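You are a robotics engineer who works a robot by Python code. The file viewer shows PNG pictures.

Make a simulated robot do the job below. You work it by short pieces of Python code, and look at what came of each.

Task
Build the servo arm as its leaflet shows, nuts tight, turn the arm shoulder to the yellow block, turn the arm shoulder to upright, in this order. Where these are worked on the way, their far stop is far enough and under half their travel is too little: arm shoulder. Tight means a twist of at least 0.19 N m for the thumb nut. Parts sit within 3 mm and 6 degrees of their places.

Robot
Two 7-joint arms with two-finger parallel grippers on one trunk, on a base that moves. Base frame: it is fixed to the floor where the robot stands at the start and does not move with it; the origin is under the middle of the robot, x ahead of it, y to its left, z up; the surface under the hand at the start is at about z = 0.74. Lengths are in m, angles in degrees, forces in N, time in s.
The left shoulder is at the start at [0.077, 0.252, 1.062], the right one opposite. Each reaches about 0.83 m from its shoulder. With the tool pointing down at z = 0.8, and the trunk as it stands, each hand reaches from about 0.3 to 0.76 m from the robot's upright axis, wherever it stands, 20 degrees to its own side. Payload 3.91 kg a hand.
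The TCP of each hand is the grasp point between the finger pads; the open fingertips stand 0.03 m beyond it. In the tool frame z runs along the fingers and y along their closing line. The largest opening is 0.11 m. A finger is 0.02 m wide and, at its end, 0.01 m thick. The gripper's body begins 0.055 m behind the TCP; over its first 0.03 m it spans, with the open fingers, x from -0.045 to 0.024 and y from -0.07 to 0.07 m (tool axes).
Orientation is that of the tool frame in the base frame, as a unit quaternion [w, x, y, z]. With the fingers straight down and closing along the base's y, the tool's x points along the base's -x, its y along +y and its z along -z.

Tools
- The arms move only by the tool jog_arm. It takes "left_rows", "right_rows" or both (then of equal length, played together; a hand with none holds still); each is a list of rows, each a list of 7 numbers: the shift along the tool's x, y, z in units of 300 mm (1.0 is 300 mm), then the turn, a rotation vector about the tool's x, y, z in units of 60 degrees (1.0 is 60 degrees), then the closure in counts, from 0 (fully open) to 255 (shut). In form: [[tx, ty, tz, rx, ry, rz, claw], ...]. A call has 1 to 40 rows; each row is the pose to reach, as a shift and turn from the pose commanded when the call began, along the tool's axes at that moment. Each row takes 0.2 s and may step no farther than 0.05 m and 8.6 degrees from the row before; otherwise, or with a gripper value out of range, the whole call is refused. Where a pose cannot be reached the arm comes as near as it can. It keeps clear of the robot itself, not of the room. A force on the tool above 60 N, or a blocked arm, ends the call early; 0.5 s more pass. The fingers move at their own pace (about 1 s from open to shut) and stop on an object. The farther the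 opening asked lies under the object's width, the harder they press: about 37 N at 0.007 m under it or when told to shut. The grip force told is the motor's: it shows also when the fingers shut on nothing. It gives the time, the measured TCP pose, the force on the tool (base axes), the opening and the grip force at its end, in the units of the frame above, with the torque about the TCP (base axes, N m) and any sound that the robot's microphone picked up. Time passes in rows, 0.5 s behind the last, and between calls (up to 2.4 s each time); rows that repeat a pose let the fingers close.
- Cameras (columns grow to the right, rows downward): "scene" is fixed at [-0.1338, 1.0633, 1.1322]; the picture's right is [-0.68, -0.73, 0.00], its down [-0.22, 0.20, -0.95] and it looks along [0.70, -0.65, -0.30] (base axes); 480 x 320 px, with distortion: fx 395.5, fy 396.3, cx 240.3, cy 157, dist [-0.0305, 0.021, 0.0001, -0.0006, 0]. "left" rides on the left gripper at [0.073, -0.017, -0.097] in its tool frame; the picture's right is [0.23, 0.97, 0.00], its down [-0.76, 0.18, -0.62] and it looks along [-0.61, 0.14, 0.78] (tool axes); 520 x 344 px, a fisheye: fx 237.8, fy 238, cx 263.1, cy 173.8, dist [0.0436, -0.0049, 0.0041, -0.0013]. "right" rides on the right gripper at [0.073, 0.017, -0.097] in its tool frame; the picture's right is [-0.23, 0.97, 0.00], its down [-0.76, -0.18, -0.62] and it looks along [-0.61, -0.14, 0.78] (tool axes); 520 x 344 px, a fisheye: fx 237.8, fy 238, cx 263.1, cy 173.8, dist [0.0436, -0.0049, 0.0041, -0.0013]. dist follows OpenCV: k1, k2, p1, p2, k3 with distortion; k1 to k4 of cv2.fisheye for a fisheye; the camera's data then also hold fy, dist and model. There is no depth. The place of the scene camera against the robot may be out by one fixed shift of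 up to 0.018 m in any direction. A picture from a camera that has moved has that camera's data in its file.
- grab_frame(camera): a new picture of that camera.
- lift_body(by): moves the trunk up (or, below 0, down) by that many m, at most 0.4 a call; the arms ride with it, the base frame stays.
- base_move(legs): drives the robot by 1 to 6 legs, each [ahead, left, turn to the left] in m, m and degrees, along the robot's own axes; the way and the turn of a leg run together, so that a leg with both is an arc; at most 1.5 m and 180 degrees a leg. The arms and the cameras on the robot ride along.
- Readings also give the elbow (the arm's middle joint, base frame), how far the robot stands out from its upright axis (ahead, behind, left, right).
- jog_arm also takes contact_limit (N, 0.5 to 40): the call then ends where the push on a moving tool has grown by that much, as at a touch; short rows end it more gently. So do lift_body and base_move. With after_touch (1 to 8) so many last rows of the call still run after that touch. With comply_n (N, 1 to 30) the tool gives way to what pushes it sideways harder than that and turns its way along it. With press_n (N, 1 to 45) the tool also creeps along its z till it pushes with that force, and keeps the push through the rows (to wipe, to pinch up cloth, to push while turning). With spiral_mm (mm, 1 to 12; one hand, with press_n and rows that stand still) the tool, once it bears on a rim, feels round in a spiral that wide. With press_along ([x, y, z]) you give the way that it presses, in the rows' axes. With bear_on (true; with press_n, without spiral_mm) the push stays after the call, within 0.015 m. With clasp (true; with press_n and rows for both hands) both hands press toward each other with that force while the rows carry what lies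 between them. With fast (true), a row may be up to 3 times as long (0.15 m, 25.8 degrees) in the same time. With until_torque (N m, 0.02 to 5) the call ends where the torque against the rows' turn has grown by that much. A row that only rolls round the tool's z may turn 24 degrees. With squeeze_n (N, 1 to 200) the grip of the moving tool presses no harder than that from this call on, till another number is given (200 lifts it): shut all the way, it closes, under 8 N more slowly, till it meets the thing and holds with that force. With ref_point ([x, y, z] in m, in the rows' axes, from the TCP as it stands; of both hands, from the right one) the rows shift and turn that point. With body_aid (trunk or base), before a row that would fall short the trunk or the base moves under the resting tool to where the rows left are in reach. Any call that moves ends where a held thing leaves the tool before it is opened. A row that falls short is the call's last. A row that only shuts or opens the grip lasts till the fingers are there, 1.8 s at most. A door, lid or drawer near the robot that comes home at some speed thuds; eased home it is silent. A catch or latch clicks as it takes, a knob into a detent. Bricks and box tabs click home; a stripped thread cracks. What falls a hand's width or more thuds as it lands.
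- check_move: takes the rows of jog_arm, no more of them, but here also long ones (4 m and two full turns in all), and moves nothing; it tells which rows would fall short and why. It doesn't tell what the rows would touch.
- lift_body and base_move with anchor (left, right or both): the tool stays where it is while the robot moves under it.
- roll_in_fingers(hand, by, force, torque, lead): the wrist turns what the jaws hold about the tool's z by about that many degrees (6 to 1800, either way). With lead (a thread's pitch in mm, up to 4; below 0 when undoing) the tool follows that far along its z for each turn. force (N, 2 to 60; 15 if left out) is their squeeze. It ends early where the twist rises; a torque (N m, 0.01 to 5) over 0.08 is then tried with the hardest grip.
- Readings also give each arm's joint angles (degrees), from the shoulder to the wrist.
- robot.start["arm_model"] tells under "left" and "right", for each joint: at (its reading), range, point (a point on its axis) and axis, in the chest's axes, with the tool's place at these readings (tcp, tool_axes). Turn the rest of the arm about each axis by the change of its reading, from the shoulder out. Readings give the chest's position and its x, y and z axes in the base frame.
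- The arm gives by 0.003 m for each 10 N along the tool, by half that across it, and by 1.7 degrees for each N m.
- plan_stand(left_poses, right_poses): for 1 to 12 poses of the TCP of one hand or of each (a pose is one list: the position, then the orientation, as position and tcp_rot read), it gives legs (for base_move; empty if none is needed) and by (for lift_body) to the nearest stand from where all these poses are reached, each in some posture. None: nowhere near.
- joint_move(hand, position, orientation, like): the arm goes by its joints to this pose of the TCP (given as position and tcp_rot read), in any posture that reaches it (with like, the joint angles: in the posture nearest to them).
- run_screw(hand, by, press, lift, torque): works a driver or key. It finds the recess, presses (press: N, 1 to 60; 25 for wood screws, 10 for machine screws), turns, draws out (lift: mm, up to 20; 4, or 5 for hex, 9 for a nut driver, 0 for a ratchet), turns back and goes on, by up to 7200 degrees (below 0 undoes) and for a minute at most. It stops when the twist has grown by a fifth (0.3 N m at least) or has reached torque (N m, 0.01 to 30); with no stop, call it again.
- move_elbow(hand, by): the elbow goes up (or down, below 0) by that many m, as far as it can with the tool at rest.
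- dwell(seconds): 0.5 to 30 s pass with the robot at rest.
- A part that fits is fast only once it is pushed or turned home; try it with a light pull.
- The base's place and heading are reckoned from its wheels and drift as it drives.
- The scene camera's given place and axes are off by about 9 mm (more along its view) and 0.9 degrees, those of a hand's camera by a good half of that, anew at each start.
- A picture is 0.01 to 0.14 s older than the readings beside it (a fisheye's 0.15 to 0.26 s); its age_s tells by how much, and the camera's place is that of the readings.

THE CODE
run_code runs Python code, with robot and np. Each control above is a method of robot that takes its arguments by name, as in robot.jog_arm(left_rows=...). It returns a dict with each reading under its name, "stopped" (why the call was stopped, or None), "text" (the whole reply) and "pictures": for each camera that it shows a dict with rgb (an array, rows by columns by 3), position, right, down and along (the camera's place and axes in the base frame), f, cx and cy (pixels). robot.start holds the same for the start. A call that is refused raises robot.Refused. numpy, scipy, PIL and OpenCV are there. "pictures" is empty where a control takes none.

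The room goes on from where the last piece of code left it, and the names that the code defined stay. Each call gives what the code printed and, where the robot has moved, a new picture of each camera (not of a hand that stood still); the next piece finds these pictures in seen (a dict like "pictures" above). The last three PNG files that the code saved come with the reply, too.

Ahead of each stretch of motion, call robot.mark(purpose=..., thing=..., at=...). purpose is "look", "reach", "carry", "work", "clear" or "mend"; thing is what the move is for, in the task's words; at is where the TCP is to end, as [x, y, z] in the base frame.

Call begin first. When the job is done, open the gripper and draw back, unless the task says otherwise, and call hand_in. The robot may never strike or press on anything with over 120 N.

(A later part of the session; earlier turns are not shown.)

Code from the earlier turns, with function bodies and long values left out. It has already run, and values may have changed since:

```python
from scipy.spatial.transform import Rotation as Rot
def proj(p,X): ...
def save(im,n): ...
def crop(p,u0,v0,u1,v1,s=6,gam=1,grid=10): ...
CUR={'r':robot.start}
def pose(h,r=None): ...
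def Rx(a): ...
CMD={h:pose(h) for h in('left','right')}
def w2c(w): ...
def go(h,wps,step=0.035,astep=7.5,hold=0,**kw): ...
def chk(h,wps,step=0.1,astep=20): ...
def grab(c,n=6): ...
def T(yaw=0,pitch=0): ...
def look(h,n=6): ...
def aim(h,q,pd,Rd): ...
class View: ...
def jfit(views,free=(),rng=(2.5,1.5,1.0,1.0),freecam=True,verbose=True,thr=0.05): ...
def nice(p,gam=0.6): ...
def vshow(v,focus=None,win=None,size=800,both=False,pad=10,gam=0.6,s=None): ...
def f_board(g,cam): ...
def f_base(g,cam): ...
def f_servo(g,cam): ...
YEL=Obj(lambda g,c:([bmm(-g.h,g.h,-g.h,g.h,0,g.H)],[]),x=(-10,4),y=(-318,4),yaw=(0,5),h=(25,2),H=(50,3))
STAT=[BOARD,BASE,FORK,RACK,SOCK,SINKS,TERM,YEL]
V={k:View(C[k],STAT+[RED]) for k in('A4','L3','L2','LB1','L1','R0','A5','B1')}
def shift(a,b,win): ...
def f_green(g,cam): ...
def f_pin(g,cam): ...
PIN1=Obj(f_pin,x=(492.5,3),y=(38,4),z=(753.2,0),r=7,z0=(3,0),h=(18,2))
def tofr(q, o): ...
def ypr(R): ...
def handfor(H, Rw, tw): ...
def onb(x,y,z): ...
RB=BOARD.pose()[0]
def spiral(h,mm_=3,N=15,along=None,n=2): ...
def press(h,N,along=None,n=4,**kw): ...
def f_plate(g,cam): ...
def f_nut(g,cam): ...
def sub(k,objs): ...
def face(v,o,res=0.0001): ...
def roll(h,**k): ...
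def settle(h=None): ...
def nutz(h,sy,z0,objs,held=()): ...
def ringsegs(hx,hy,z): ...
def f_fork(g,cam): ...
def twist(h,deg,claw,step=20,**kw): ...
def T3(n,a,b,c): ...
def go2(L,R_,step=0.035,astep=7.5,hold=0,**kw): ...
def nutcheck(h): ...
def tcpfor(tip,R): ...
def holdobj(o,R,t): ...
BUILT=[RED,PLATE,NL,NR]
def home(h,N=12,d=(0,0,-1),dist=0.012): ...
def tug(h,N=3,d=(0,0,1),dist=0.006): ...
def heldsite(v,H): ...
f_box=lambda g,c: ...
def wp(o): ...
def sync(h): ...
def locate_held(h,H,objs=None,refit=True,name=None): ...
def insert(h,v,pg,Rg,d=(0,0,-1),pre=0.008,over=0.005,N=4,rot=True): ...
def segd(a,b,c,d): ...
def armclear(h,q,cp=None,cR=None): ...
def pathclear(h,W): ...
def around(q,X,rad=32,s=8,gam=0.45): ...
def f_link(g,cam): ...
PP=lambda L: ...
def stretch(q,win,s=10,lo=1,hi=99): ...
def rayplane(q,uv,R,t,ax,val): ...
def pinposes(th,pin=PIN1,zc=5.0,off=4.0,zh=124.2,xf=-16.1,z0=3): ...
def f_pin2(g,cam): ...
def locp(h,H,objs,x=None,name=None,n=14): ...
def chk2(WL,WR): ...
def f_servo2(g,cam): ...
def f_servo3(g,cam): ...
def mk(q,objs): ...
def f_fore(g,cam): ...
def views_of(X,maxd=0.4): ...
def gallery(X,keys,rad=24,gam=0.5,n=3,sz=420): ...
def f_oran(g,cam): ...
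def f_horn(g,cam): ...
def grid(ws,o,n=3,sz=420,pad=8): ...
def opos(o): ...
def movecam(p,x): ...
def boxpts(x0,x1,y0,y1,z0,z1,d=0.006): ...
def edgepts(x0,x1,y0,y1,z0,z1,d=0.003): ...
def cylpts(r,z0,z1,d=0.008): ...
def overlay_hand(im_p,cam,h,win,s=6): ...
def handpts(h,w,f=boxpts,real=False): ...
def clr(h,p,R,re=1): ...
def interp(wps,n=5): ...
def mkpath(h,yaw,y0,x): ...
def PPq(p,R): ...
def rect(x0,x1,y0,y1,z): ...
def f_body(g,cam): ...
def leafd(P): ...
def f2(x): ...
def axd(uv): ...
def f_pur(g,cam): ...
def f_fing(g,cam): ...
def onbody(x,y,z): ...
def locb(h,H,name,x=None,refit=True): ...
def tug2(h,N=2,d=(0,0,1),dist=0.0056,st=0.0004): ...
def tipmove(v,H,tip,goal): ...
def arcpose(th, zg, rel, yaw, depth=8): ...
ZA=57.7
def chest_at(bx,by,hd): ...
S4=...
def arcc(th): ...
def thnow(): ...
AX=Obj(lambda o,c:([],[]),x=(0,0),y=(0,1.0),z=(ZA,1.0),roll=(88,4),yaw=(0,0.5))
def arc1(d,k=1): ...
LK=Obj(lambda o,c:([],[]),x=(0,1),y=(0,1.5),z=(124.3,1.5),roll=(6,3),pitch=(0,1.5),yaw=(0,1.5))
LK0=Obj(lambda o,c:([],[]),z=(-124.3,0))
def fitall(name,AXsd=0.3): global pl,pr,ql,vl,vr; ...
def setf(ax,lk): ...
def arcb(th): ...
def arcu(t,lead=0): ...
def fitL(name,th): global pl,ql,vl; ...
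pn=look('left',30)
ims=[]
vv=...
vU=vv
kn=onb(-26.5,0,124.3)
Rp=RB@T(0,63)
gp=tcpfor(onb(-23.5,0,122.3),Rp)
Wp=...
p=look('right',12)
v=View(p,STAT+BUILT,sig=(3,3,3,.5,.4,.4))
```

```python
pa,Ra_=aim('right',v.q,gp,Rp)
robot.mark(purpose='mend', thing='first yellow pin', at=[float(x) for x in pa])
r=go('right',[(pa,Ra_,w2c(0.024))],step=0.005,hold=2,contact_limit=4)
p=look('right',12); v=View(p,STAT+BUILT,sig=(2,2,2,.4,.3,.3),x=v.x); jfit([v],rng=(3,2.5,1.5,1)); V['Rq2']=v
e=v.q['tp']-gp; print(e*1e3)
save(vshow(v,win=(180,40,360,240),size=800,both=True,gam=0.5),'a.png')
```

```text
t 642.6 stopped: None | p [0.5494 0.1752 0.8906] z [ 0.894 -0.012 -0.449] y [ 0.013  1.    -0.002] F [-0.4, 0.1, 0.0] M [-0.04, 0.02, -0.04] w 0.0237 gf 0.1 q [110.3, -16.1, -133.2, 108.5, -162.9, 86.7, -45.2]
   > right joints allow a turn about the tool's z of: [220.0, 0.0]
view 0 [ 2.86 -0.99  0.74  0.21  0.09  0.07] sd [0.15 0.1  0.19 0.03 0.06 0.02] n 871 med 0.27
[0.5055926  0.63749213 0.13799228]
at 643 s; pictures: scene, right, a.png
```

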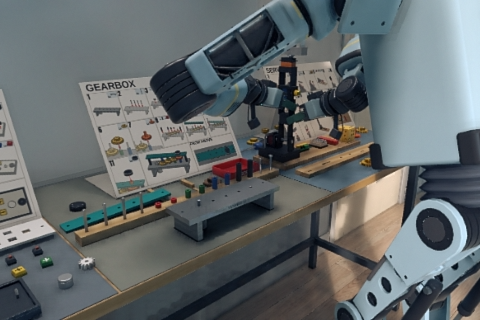

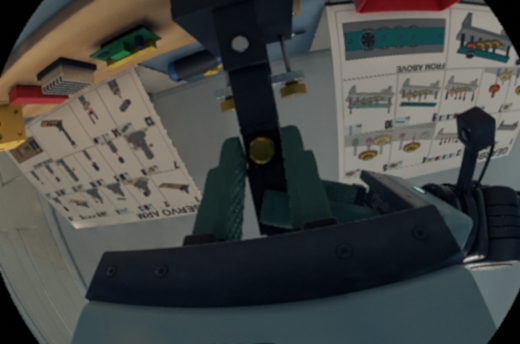

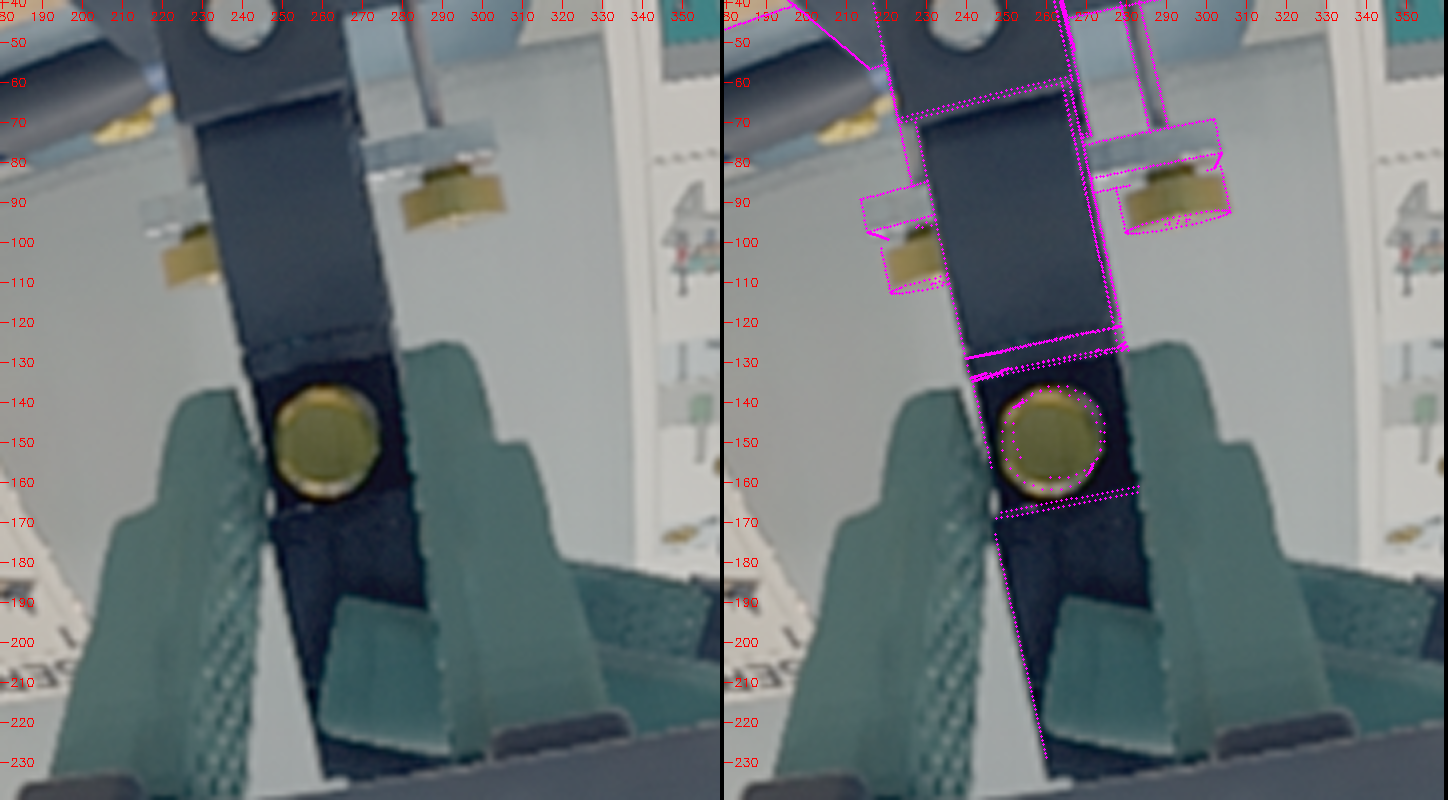

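```python
pc,Rc=CMD['right']
robot.mark(purpose='mend', thing='first yellow pin', at=[float(x) for x in pose('right')[0]])
r=go('right',[(pc+[0,-0.0007,0],Rc,255)],squeeze_n=14,hold=2)
print(r.get('right_mean force'), r['left_ft_force'])
r=tug2('right',3,d=(-1,0,0),dist=0.0064,st=0.0004); print(r['left_ft_force'])
p=look('right',12); v=View(p,STAT+BUILT,sig=(2,2,2,.4,.3,.3),x=v.x); jfit([v],rng=(3,2.5,1.5,1)); V['Rq3']=v
print((v.q['tp']-gp)*1e3)
pn2=look('left',12)
save(np.hstack([crop(nice(pn,0.5),195,38,268,102,s=9),crop(nice(pn2,0.5),195,38,268,102,s=9)]),'a.png')
```

```text
t 644.7 stopped: None | p [0.5495 0.1741 0.891 ] z [ 0.892 -0.005 -0.451] y [0.006 1.    0.001] F [0.3, -1.9, -0.2] M [0.02, 0.05, -0.02] w 0.0139 gf 11.4 q [110.4, -15.9, -133.1, 108.7, -162.9, 86.6, -45.2]
   > right joints allow a turn about the tool's z of: [220.0, 0.0]
[0.52, -0.79, 0.45] [3.6, -3.9, -3.1]
t 646.1 stopped: stopped in row 4 (right hand): the force on the tool changed by as much as was asked; the commanded pose now lies on the row's line, as far along as the tool got | p [0.5495 0.174  0.8911] z [ 0.892 -0.004 -0.451] y [0.004 1.    0.   ] F [2.5, -1.4, 0.6] M [-0.02, 0.04, -0.03] w 0.0139 gf 11.2 q [110.5, -15.8, -133.1, 108.8, -162.8, 86.4, -45.3]
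   > right joints allow a turn about the tool's z of: [220.0, 0.0]
   > stopped in row 4 (right hand): the force on the tool changed by as much as was asked; the commanded pose now lies on the row's line, as far along as the tool got
moved mm [ 1.4 -0.9  0.9]
[1.8, -1.7, 1.4]
view 0 [ 2.8  -0.95 -1.48  0.27 -0.06  0.15] sd [0.15 0.1  0.22 0.03 0.07 0.02] n 767 med 0.25
[-0.31965895 -0.08040566  0.24233183]
at 646 s; pictures: scene, right, a.png
```

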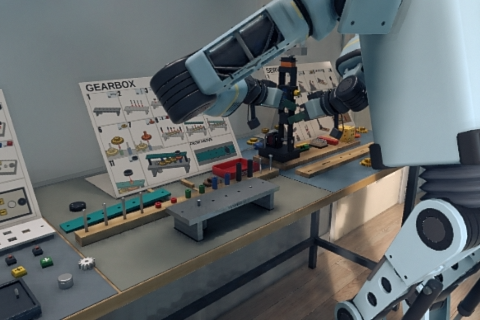

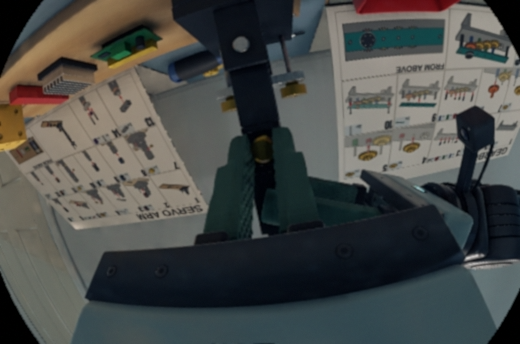

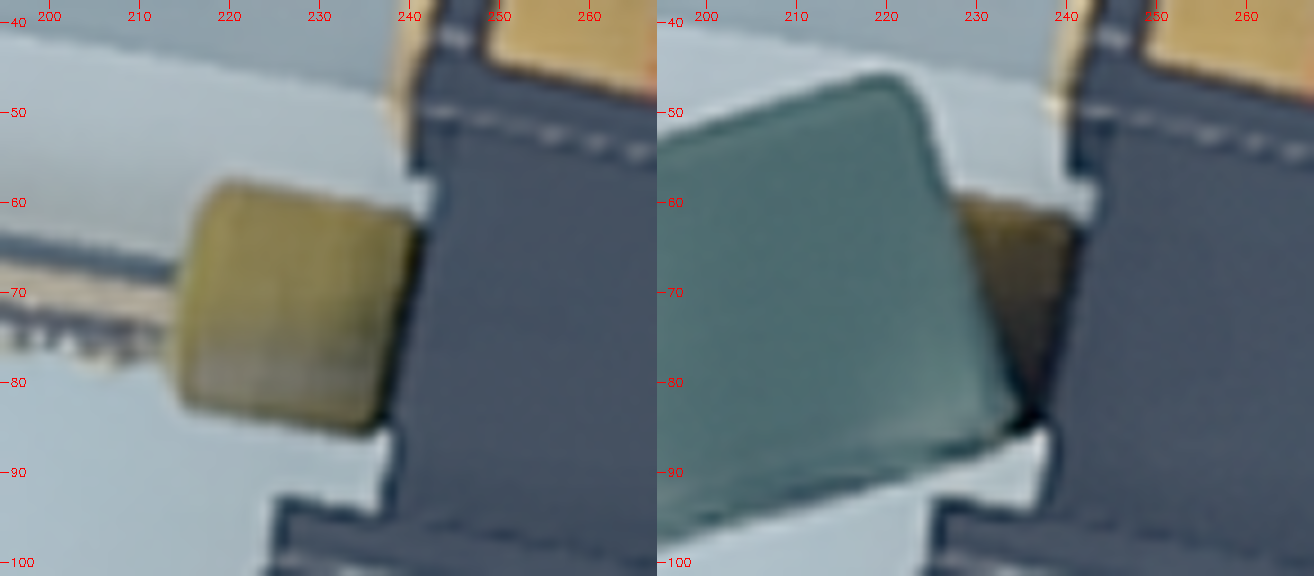

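```python
pc,Rc=CMD['right']
park=np.array([0.413,-0.118,0.992])
Wp=[(pc-Rc[:,2]*0.028,Rc,None,0.014),(gp-Rp[:,2]*0.05+[0,-0.035,0],RB@T(-8,55),None),([0.465,0.0,0.96],T(-45,26),None),(park,T(-90,0),None)]
robot.mark(purpose='clear', thing='first yellow pin', at=[float(x) for x in park])
r=go('right',[(pc,Rc,w2c(0.03))],hold=1)
r=go('right',Wp,hold=2)
print(r['left_position'],r['left_ft_force'],r['left_joint angles'],r['right_elbow'],thnow())
pn3=look('left',12)
save(np.hstack([crop(nice(pn,0.5),195,38,268,102,s=9),crop(nice(pn3,0.5),195,38,268,102,s=9)]),'a.png')
```

```text
t 646.8 stopped: None | p [0.5484 0.177  0.8917] z [ 0.893 -0.011 -0.45 ] y [ 0.009  1.    -0.006] F [0.4, -0.8, 0.0] M [-0.02, 0.02, 0.0] w 0.0299 gf 0.1 q [110.5, -16.1, -133.2, 108.8, -162.8, 86.9, -45.4]
   > right joints allow a turn about the tool's z of: [220.0, 0.0]
t 651.0 stopped: None | p [ 0.4115 -0.1158  0.9918] z [ 0.001  0.004 -1.   ] y [ 1.    -0.006  0.001] F [-0.5, 1.4, -0.6] M [-0.02, -0.03, -0.01] w 0.0299 gf 0.0 q [114.0, 53.7, -98.6, 130.3, -91.1, 84.3, -33.5]
   > right joints allow a turn about the tool's z of: [200.0, -130.0]
[0.5993, 0.1956, 0.9246] [3.1, -0.7, -0.4] [42.4, 56.1, -45.8, 115.6, 102.4, -30.7, -52.9] [0.2128, -0.3527, 1.2124] (np.float64(0.4061631719411483), np.float64(-0.001763221975445678), array([-3.68321998,  0.32704108, -0.10901369]))
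at 651 s; pictures: scene, right, a.png
```

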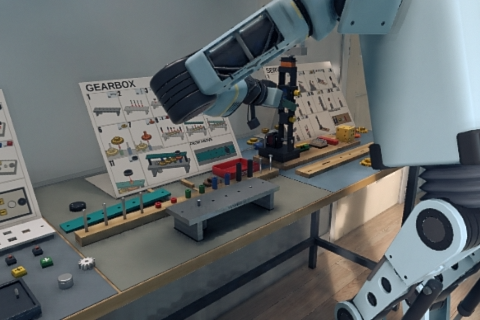

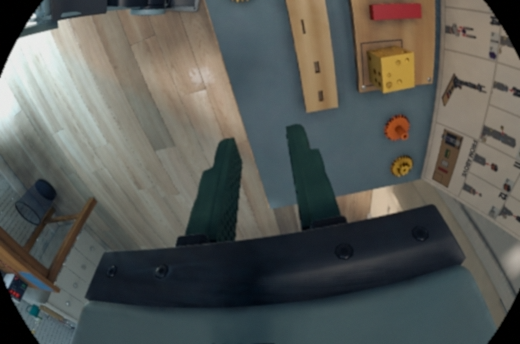

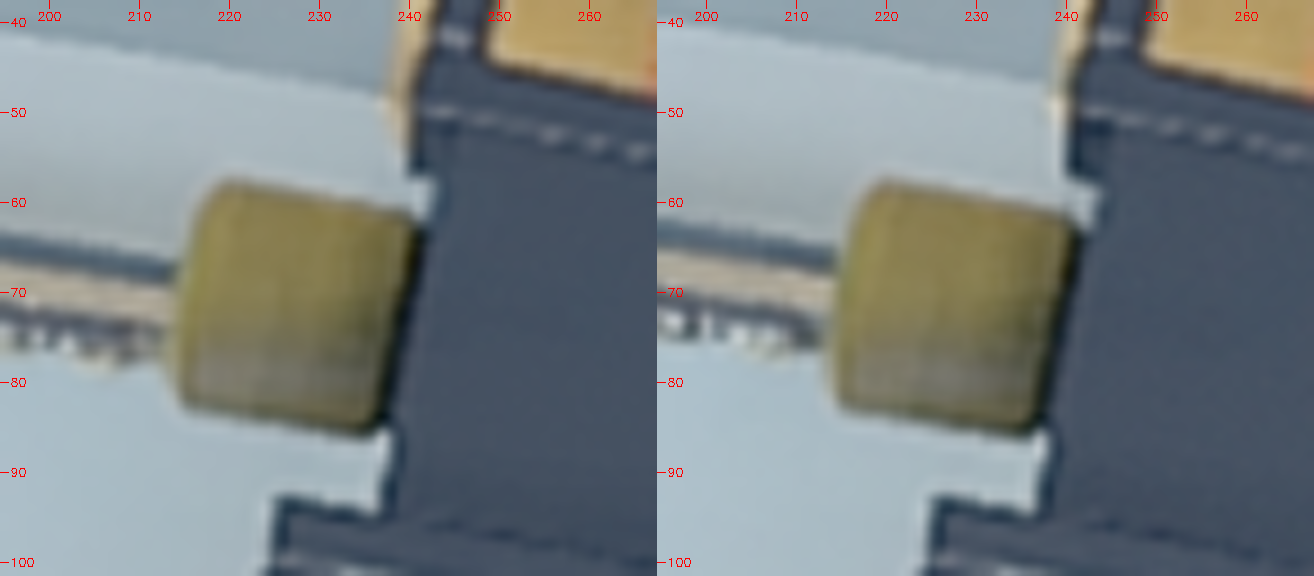

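```python
sync('left'); P3,R3=pose('left')
e0=P3-arcu(0)[0]; rv0=Rot.from_matrix(R3@arcu(0)[1].T).as_rotvec(); print(e0*1e3,np.degrees(rv0))
def arcd(t):
    # keep the radial slip found at upright, fade the rest out
    Q=RB@Rx(t)@RB.T; k=max(0,1-t/60)
    p_,R_=arcu(t)
    return p_+Q@(e0*np.array([k,k,0.5+0.5*k]))+np.array([-0.0008,0,0])*min(1,t/10),Rot.from_rotvec(rv0*k).as_matrix()@R_
ths=[1,2.7]+list(np.arange(5,78,2.5))+[79.5,81]
wps=[(*arcd(t),255) for t in ths]; print(len(wps))
robot.mark(purpose='work', thing='arm shoulder', at=[float(x) for x in arcd(88)[0]])
r=go('left',wps,hold=1,contact_limit=14)
print(thnow(), r['left_ft_force'])
pr=look('right',8); vr=View(pr,STAT+BUILT,x=V['R90'].x,sig=(2,2,2,.4,.3,.3))
AX.set(roll=(thnow()[0],2),y=(0.8,0.5),z=(ZA,0.5),yaw=(0,0.3))
jfit([vr],[AX],rng=(4,3,2,1.5,1,1))
save(vshow(vr,win=(340,0,490,130),size=700,both=True),'a.png')
```

```text
[ 0.60425613 -0.632981    0.54208026] [ 0.87866559  0.2453751  -0.23287169]
34
t 658.2 stopped: None | p [0.5988 0.0677 0.8509] z [ 0.003  0.216 -0.976] y [ 1.    -0.003  0.003] F [1.5, 0.9, 1.4] M [0.1, 0.01, -0.04] w 0.0438 gf 18.6 q [83.3, 6.3, -80.7, 75.0, 62.5, -101.4, -3.1]
   > left joints allow a turn about the tool's z of: [170.0, -180.0]
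(np.float64(80.48697252373088), np.float64(5.058591317046168e-05), array([77.38687535, -0.36670029,  0.28455151])) [1.5, 0.9, 1.4]
   y=1.27(0.2) z=57.61(0.5) roll=80.82(0.1) yaw=0.13(0.1)
view 0 [ 3.42 -1.68 -2.42  0.22 -0.11 -0.27] sd [0.55 0.78 0.51 0.07 0.1  0.12] n 644 med 0.14
at 658 s; pictures: scene, left, a.png
```

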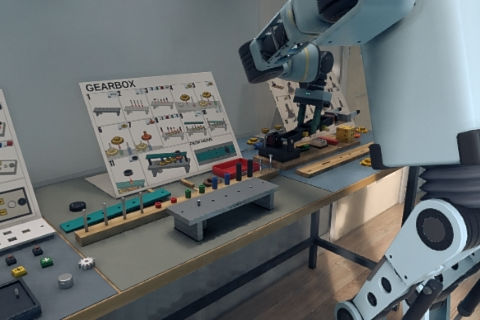

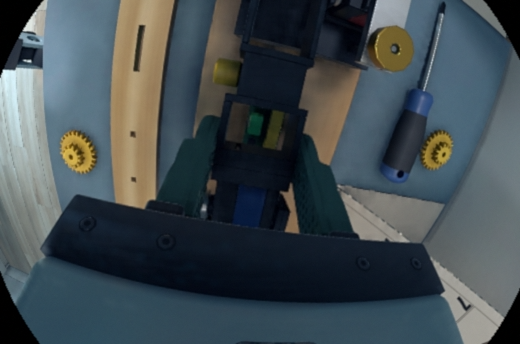

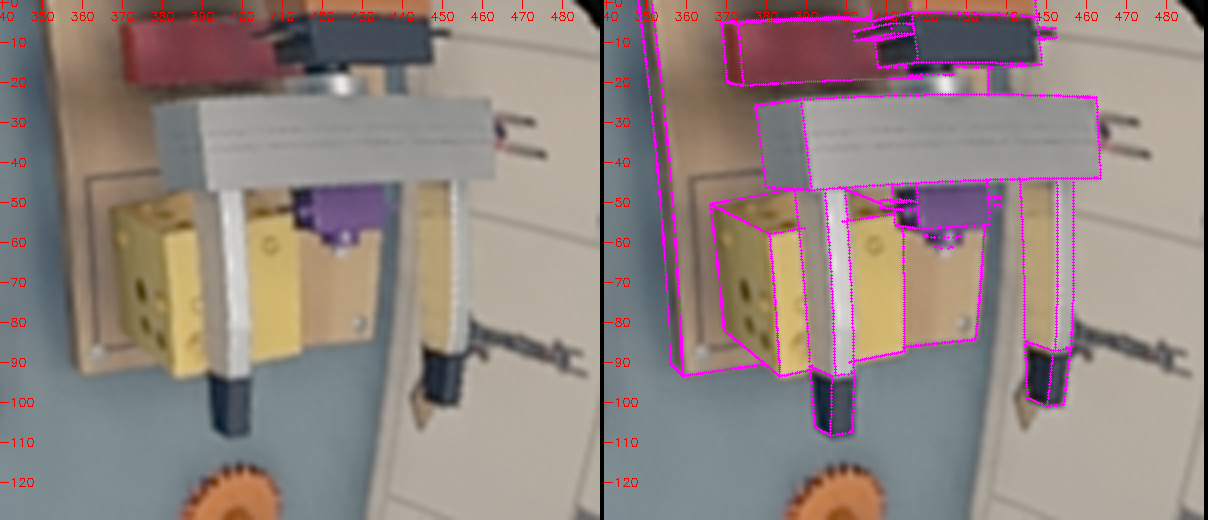

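```python
ths=[82,83.3,84.6,85.7,86.5,87.1,87.6,88.0,88.4,88.7]
wps=[(*arcd(t),255) for t in ths]
robot.mark(purpose='work', thing='arm shoulder', at=[float(x) for x in arcd(88)[0]])
r=go('left',wps,hold=2,contact_limit=4)
print(thnow(), r['left_ft_force'], r.get('left_mean force'))
AX.set(roll=(88,1),y=(0.8,0.5),z=(58.5,0.7),yaw=(0,0.3)); LK.set(x=(0,.5),y=(0,.5),z=(124.4,1),roll=(0,1),pitch=(0,.5),yaw=(0,.5))
vl=V['Lp3']; xr=vr.x
pl=look('left',10); pr=look('right',10)
vl=View(pl,STAT+BUILT,x=V['L88'].x,sig=(2,2,2,.4,.3,.3)); vr=View(pr,STAT+BUILT,x=xr,sig=(1.5,1.5,1.5,.3,.2,.2)); V['Le']=vl; V['Re']=vr
jfit([vl,vr],[AX,LK],rng=(4,3,2,1.5,1,1)); ql=vl.q; Rl,tl=LK0.pose()
print('TCP in link frame',Rl.T@(ql['tp']-tl)*1e3, ypr(Rl.T@ql['tR']))
save(vshow(vl,win=(190,0,340,230),size=900,both=True,gam=0.5),'a.png')
save(vshow(vr,win=(340,0,470,120),size=700,both=True),'b.png')
```

```text
t 660.7 stopped: stopped in row 10 (left hand): the force on the tool changed by as much as was asked; the commanded pose now lies on the row's line, as far along as the tool got | p [0.5977 0.0639 0.8372] z [ 0.002  0.333 -0.943] y [ 1.    -0.006  0.   ] F [0.9, 1.2, 0.5] M [-0.22, -0.04, 0.0] w 0.0438 gf 19.0 q [83.7, 0.9, -83.3, 66.0, 62.1, -104.3, -5.3]
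   > left joints allow a turn about the tool's z of: [170.0, -180.0]
   > stopped in row 10 (left hand): the force on the tool changed by as much as was asked; the commanded pose now lies on the row's line, as far along as the tool got
(np.float64(87.53937356840493), np.float64(-5.8790601892927397e-05), array([84.34265869, -0.41311079,  0.08287329])) [0.9, 1.2, 0.5] None
   y=0.66(0.2) z=58.92(0.4) roll=87.65(0.4) yaw=-0.18(0.1)
   x=-0.09(0.1) y=0.02(0.3) z=124.40(0.1) roll=0.64(0.4) pitch=0.02(0.1) yaw=-0.37(0.2)
view 0 [ 3.18 -0.41 -1.06  0.05 -0.05 -0.02] sd [0.17 0.17 0.08 0.04 0.05 0.06] n 994 med 0.27
view 1 [ 3.64 -2.77 -2.57  0.16 -0.13 -0.07] sd [0.6  0.56 0.52 0.07 0.1  0.09] n 563 med 0.13
TCP in link frame [  0.21366516  19.25381877 169.59674428] [ 90.4   68.91 179.94]
at 661 s; pictures: scene, left, a.png, b.png
```

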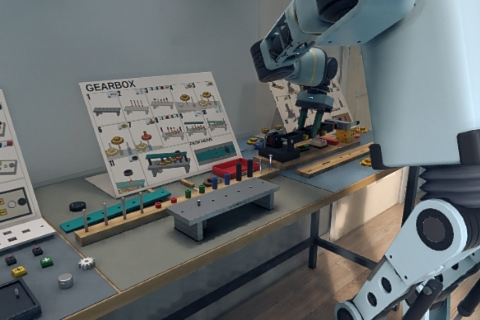

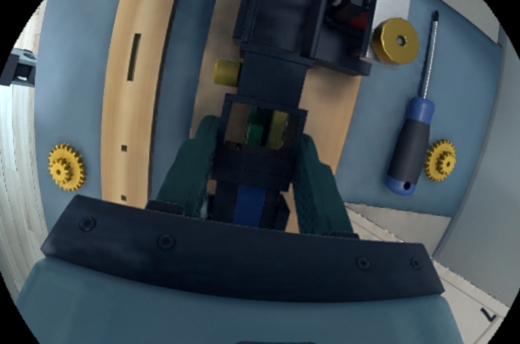

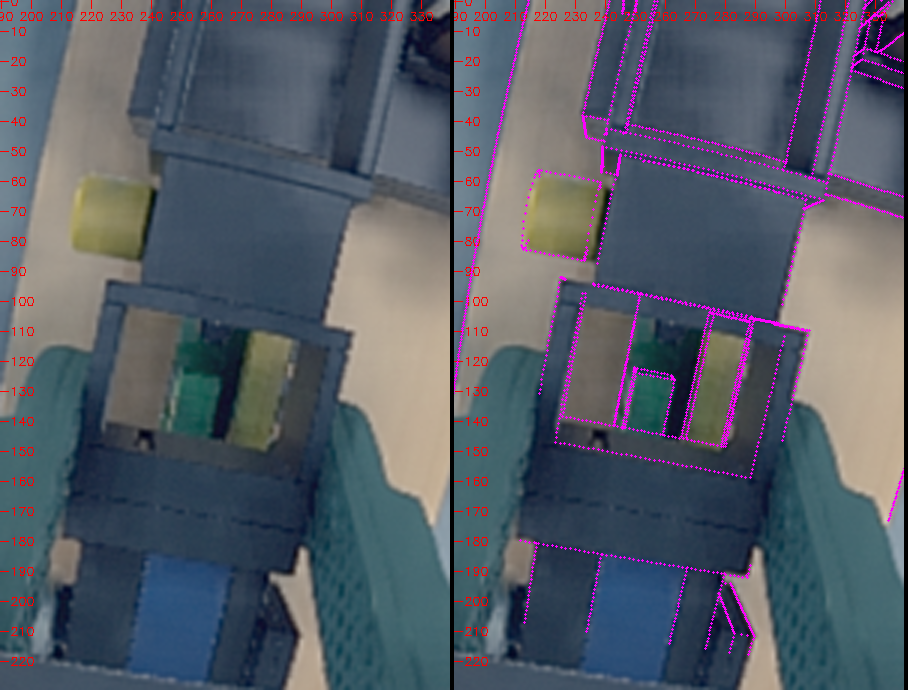

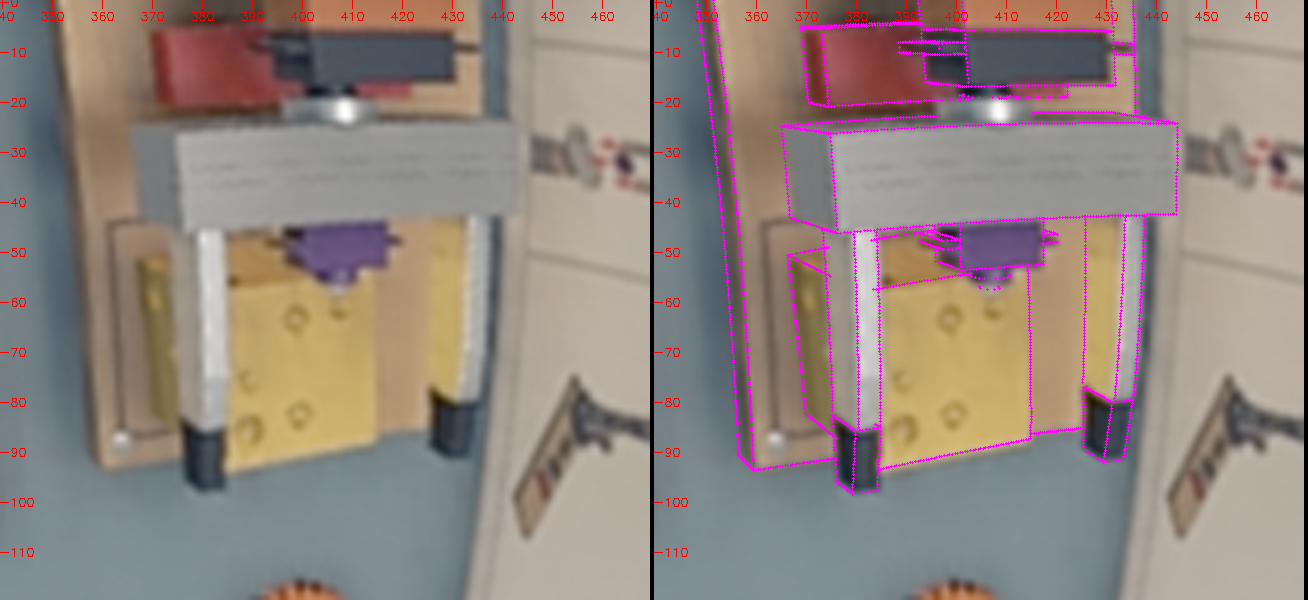

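```python
sync('left'); P4,R4=pose('left')
e4=P4-arcd(88)[0]; rv4=Rot.from_matrix(R4@arcd(88)[1].T).as_rotvec(); print(e4*1e3,np.degrees(rv4))
def arcr(t,lead):
    k=max(0,(t-40)/48)
    return arcd(t-lead)[0]+e4*k,Rot.from_rotvec(rv4*k).as_matrix()@arcd(t)[1]
ths=[87.4,86.4]+list(np.arange(85,68,-1.8))+list(np.linspace(66.5,6.5,23))+[4.2,2.3,1.0,0.3]
wps=[(*arcr(t,min(1.2,(88-t)*0.6) if t>5 else 0.7+0.1*t),255) for t in ths]; print(len(wps))
robot.mark(purpose='work', thing='arm shoulder', at=[float(x) for x in P3])
r=go('left',wps,hold=1,contact_limit=18)
print(thnow(), r['left_ft_force'])
pl=look('left',12); vl=View(pl,STAT+BUILT,x=vU.x,sig=(2,2,2,.3,.3,.3)); V['Lf']=vl
AX.set(roll=(0,1.5),y=(0,0),z=(ZA,0),yaw=(0,0)); LK.set(x=(0,.5),y=(0,.5),z=(124.6,.5),roll=(0,.3),pitch=(0,.5),yaw=(0,.5))
jfit([vl],[AX,LK],rng=(3,2,1.5,1,1),thr=0.03)
save(vshow(vl,win=(190,0,340,230),size=900,both=True,gam=0.5),'a.png')
s=grab('scene',12); save(crop(nice(s,0.6),240,20,370,175,s=6),'b.png')
```

```text
[-0.79933921  0.37087421  0.19054084] [ 0.2528844  -0.09425899  0.06608437]
39
t 669.3 stopped: None | p [0.5998 0.1929 0.9244] z [-0.008 -0.928 -0.373] y [ 1.    -0.008 -0.002] F [0.4, -7.5, -2.5] M [-0.13, -0.2, -0.01] w 0.0438 gf 19.3 q [42.7, 55.6, -45.8, 115.6, 100.7, -31.2, -51.4]
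   > left joints allow a turn about the tool's z of: [120.0, -270.0]
(np.float64(1.7371367808590406), np.float64(-0.0023778381398821824), array([-3.21193018,  0.21394543, -0.13354409])) [0.4, -7.5, -2.5]
   roll=1.10(0.2)
   x=-0.19(0.1) y=0.18(0.3) z=124.74(0.1) roll=-0.38(0.2) pitch=-0.10(0.1) yaw=0.33(0.2)
view 0 [ 2.09 -0.51  1.06  0.05 -0.28  0.45] sd [0.09 0.1  0.13 0.03 0.06 0.02] n 986 med 0.2
at 669 s; pictures: scene, left, a.png, b.png
```

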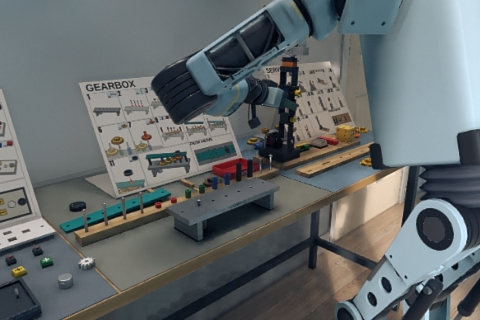

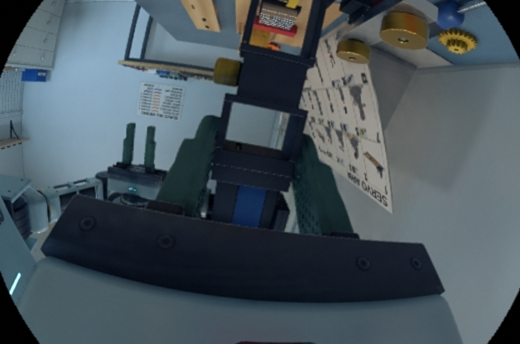

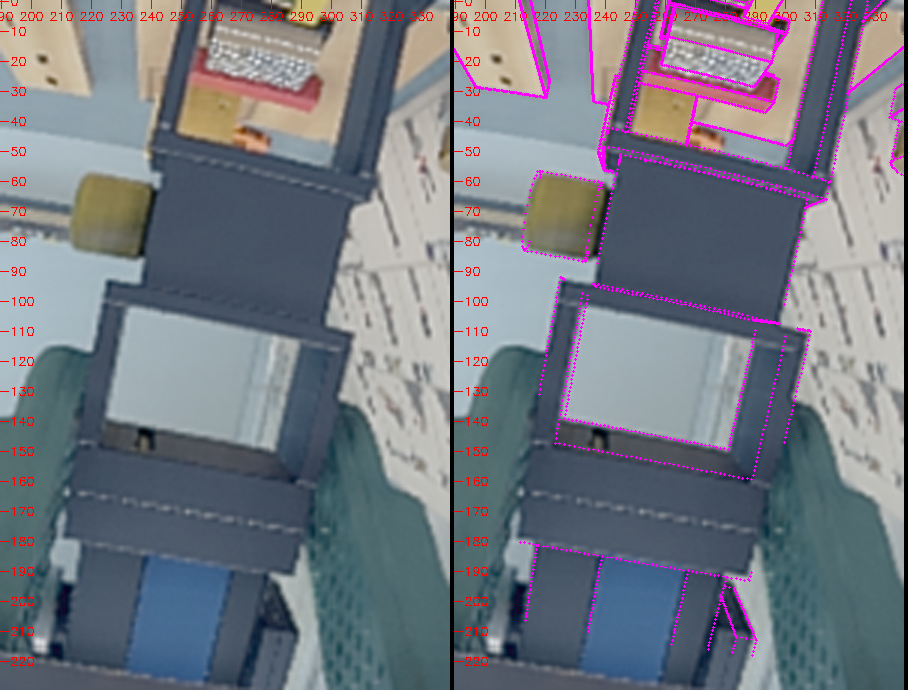

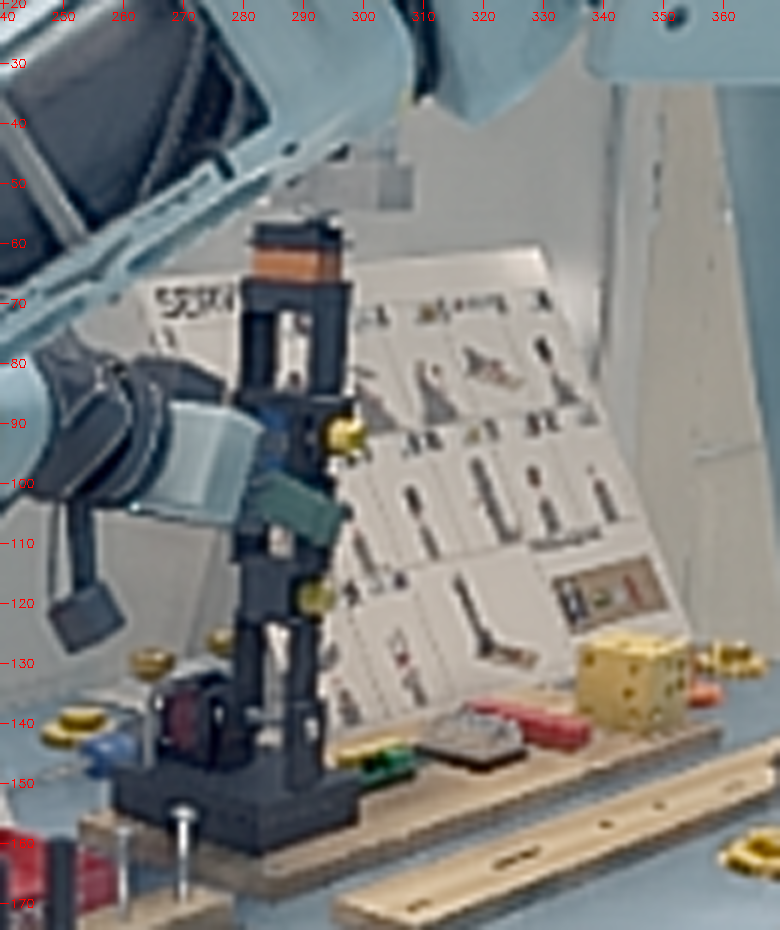

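```python
def ocen(p):
    im=p['rgb'][58:70,272:304].astype(float); w=np.clip(im[...,0]-im[...,2]-35,0,None)
    return (w.sum(0)@np.arange(272,304))/w.sum(), (w.sum(1)@np.arange(58,70))/w.sum()
print('ref',ocen(S4),'now',ocen(s))
wps=[(*arcr(t,0.7),255) for t in (0.0,-0.3,-0.6,-0.9)]
robot.mark(purpose='work', thing='arm shoulder', at=[float(x) for x in P3])
r=go('left',wps,hold=2,contact_limit=3)
print(thnow(), r['left_ft_force'])
s=grab('scene',16); print('now',ocen(s))
pl=look('left',12); vl=View(pl,STAT+BUILT,x=vl.x,sig=(2,2,2,.3,.3,.3)); V['Lf2']=vl
AX.set(roll=(0,1.5)); jfit([vl],[AX,LK],rng=(3,2,1.5,1,1),thr=0.03)
save(np.hstack([crop(nice(S4,0.6),262,30,318,165,s=7),crop(nice(s,0.6),262,30,318,165,s=7)]),'a.png')
```

```text
ref (np.float64(286.0604467805519), np.float64(63.92444152431012)) now (np.float64(287.43368950345695), np.float64(63.69453174104337))
t 670.7 stopped: None | p [0.5998 0.1961 0.9232] z [-0.009 -0.935 -0.353] y [ 1.    -0.009 -0.001] F [-1.3, -7.3, -1.4] M [-0.09, -0.15, 0.04] w 0.0438 gf 19.2 q [41.2, 55.5, -44.5, 115.2, 103.5, -31.0, -54.7]
   > left joints allow a turn about the tool's z of: [120.0, -270.0]
(np.float64(0.03681879577892689), np.float64(-0.003058533906338201), array([-4.42624921,  0.1738458 , -0.20341219])) [-1.3, -7.3, -1.4]
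now (np.float64(286.0564935064935), np.float64(63.82727272727273))
   roll=-0.23(0.2)
   x=-0.02(0.1) y=0.22(0.3) z=124.86(0.1) roll=-0.26(0.2) pitch=-0.56(0.1) yaw=0.83(0.2)
view 0 [ 1.47 -0.48  1.77  0.09 -0.19  0.22] sd [0.08 0.1  0.13 0.03 0.06 0.02] n 1015 med 0.24
at 671 s; pictures: scene, a.png
```

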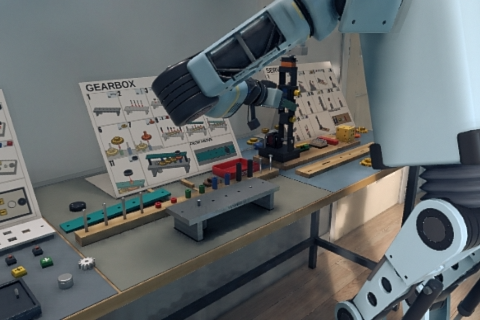

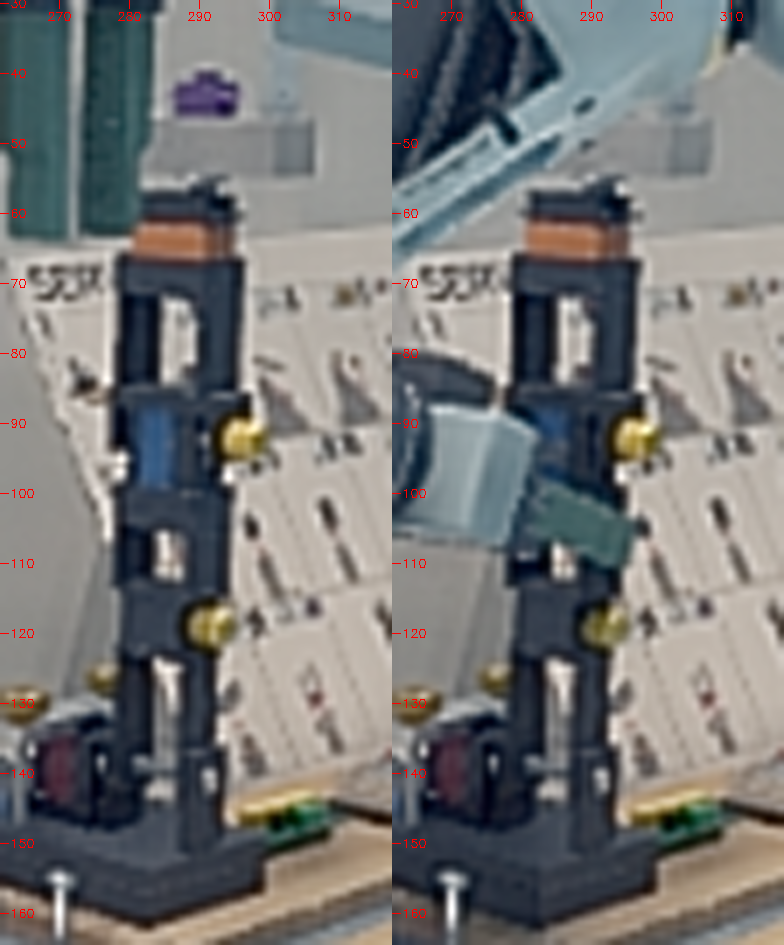

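```python
pc,Rc=CMD['left']
for end,Re in [([0.57,0.34,1.04],T(-80,66)),([0.55,0.33,1.06],T(-72,62)),([0.54,0.33,1.08],T(-70,55))]:
    Wc=[(pc-Rc[:,2]*0.055,Rc,None,0.018),(end,Re,w2c(0.08))]
    chk('left',Wc); pathclear('left',Wc)
    cam=np.array(end)+Re@np.array([0.073,-0.017,-0.097])
    fake=dict(pl,position=cam,right=Re@np.array([0.23,0.97,0]),down=Re@np.array([-0.76,0.18,-0.62]),along=Re@np.array([-0.61,0.14,0.78]))
    print(np.round(proj(fake,np.array([onb(-47,0,396),onb(27,0,396),onb(-10,0,340),onb(0,0,200),onb(0,0,113)]))))
```

```text
every row is in reach
[0.6   0.25  0.943] [ 33.  64. -35. 118. 116. -33. -64.] 0.0 [0.345 0.194] [0.43  0.682 1.049]
[0.57 0.34 1.04] [ 58. 100. -62. 137. 157. -18. -86.] 0.0 [0.345 0.279] [0.378 0.744 1.234]
[[200. 216.]
 [254. 221.]
 [235. 179.]
 [266.  68.]
 [281.   3.]]
left hand would fall short: row 6 (row 6: joint 4 at its end (1 is at the shoulder); short by 0.021 m and 3.0 degrees; the last pose is in reach with the trunk moved by 0.05 m; with body_aid the robot looks for a place from which the rows are in reach)
[0.6   0.25  0.943] [ 33.  64. -35. 118. 116. -33. -64.] 0.0 [0.345 0.194] [0.43  0.682 1.049]
[0.55 0.33 1.06] [ 125.  102. -117.  143.  105.  -26.  -29.] 15.0 [0.345 0.271] [0.35  0.754 1.176]
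[[199. 215.]
 [254. 218.]
 [235. 174.]
 [266.  61.]
 [280.  -0.]]
left hand would fall short: row 6 (row 6: joint 4 at its end (1 is at the shoulder); short by 0.047 m and 7.0 degrees; the last pose is in reach with the trunk moved by 0.05 m; with body_aid the robot looks for a place from which the rows are in reach)
[0.6   0.25  0.943] [ 33.  64. -35. 118. 116. -33. -64.] 0.0 [0.345 0.194] [0.43  0.682 1.049]
[0.54 0.33 1.08] [ 140.  101. -121.  143.  103.  -41.  -16.] 29.1 [0.345 0.264] [0.363 0.75  1.168]
[[201. 217.]
 [257. 221.]
 [238. 174.]
 [267.  67.]
 [279.  11.]]
at 671 s; pictures: scene
```

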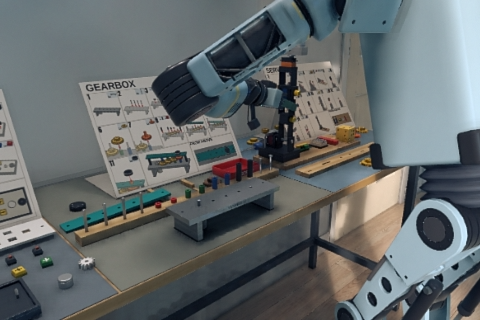

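```python
end=[0.575,0.335,1.035]; Re=T(-82,66)
Wc=[(pc-Rc[:,2]*0.055,Rc,None,0.018),(end,Re,w2c(0.08),0.03)]
robot.mark(purpose='clear', thing='arm shoulder', at=end)
r=go('left',[(pc,Rc,w2c(0.064))],hold=1)
assert r['left_gripper_width']>0.058
r=go('left',Wc,hold=2,astep=6)
pl=look('left',16); AX.set(roll=(0,1)); LK.set(x=(0,0),y=(0,0),z=(124.3,0),roll=(0,0),pitch=(0,0),yaw=(0,0))
vl=View(pl,STAT+BUILT,sig=(3,3,3,.5,.4,.4)); V['Lend']=vl; jfit([vl],[],rng=(5,4,3,2,1.5,1))
save(vshow(vl,win=(170,0,330,250),size=1000,both=True,gam=0.6),'a.png')
s=grab('scene',16); print('now',ocen(s)); save(crop(nice(s,0.6),240,10,370,175,s=6),'b.png')
pr=look('right',10); vr=View(pr,STAT+BUILT,x=vr.x,sig=(1.5,1.5,1.5,.3,.2,.2)); y0=dict(YEL.v)
YEL.set(x=(y0['x'],3),y=(y0['y'],3),yaw=(y0['yaw'],3),h=(y0['h'],0),H=(y0['H'],0)); jfit([vr],[YEL],rng=(3,2,1.5,1)); print(y0)
save(vshow(vr,win=(340,0,470,120),size=600,both=True),'c.png')
```

```text
t 672.0 stopped: None | p [0.5999 0.196  0.9243] z [-0.009 -0.935 -0.353] y [ 1.    -0.009 -0.001] F [0.6, -0.3, 0.7] M [-0.01, -0.01, 0.05] w 0.0636 gf 0.1 q [41.1, 55.5, -44.4, 115.2, 103.4, -31.1, -54.7]
   > left joints allow a turn about the tool's z of: [120.0, -270.0]
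t 674.7 stopped: None | p [0.5748 0.3355 1.0367] z [ 0.128 -0.905 -0.406] y [ 0.99   0.141 -0.003] F [0.7, -0.3, 0.1] M [0.03, -0.03, -0.03] w 0.0796 gf 0.0 q [39.1, 100.2, -44.0, 134.5, 165.0, -18.7, -93.6]
   > left joints allow a turn about the tool's z of: [90.0, -260.0]
view 0 [ 1.16  3.   -0.96  0.25  0.01 -0.13] sd [0.22 0.22 0.21 0.04 0.03 0.04] n 802 med 0.24
now (np.float64(286.07625), np.float64(63.855625))
   x=-10.26(0.2) y=-318.20(0.2) yaw=3.80(0.4)
view 0 [ 3.59 -2.53  0.02  0.14 -0.   -0.06] sd [0.62 0.82 0.57 0.09 0.11 0.12] n 429 med 0.13
{'x': np.float64(-10.147483751192139), 'y': np.float64(-317.3445275979558), 'yaw': np.float64(4.007037625902623), 'h': np.float64(24.44527366986242), 'H': np.float64(48.58578846652938)}
at 675 s; pictures: scene, left, a.png, b.png, c.png
```

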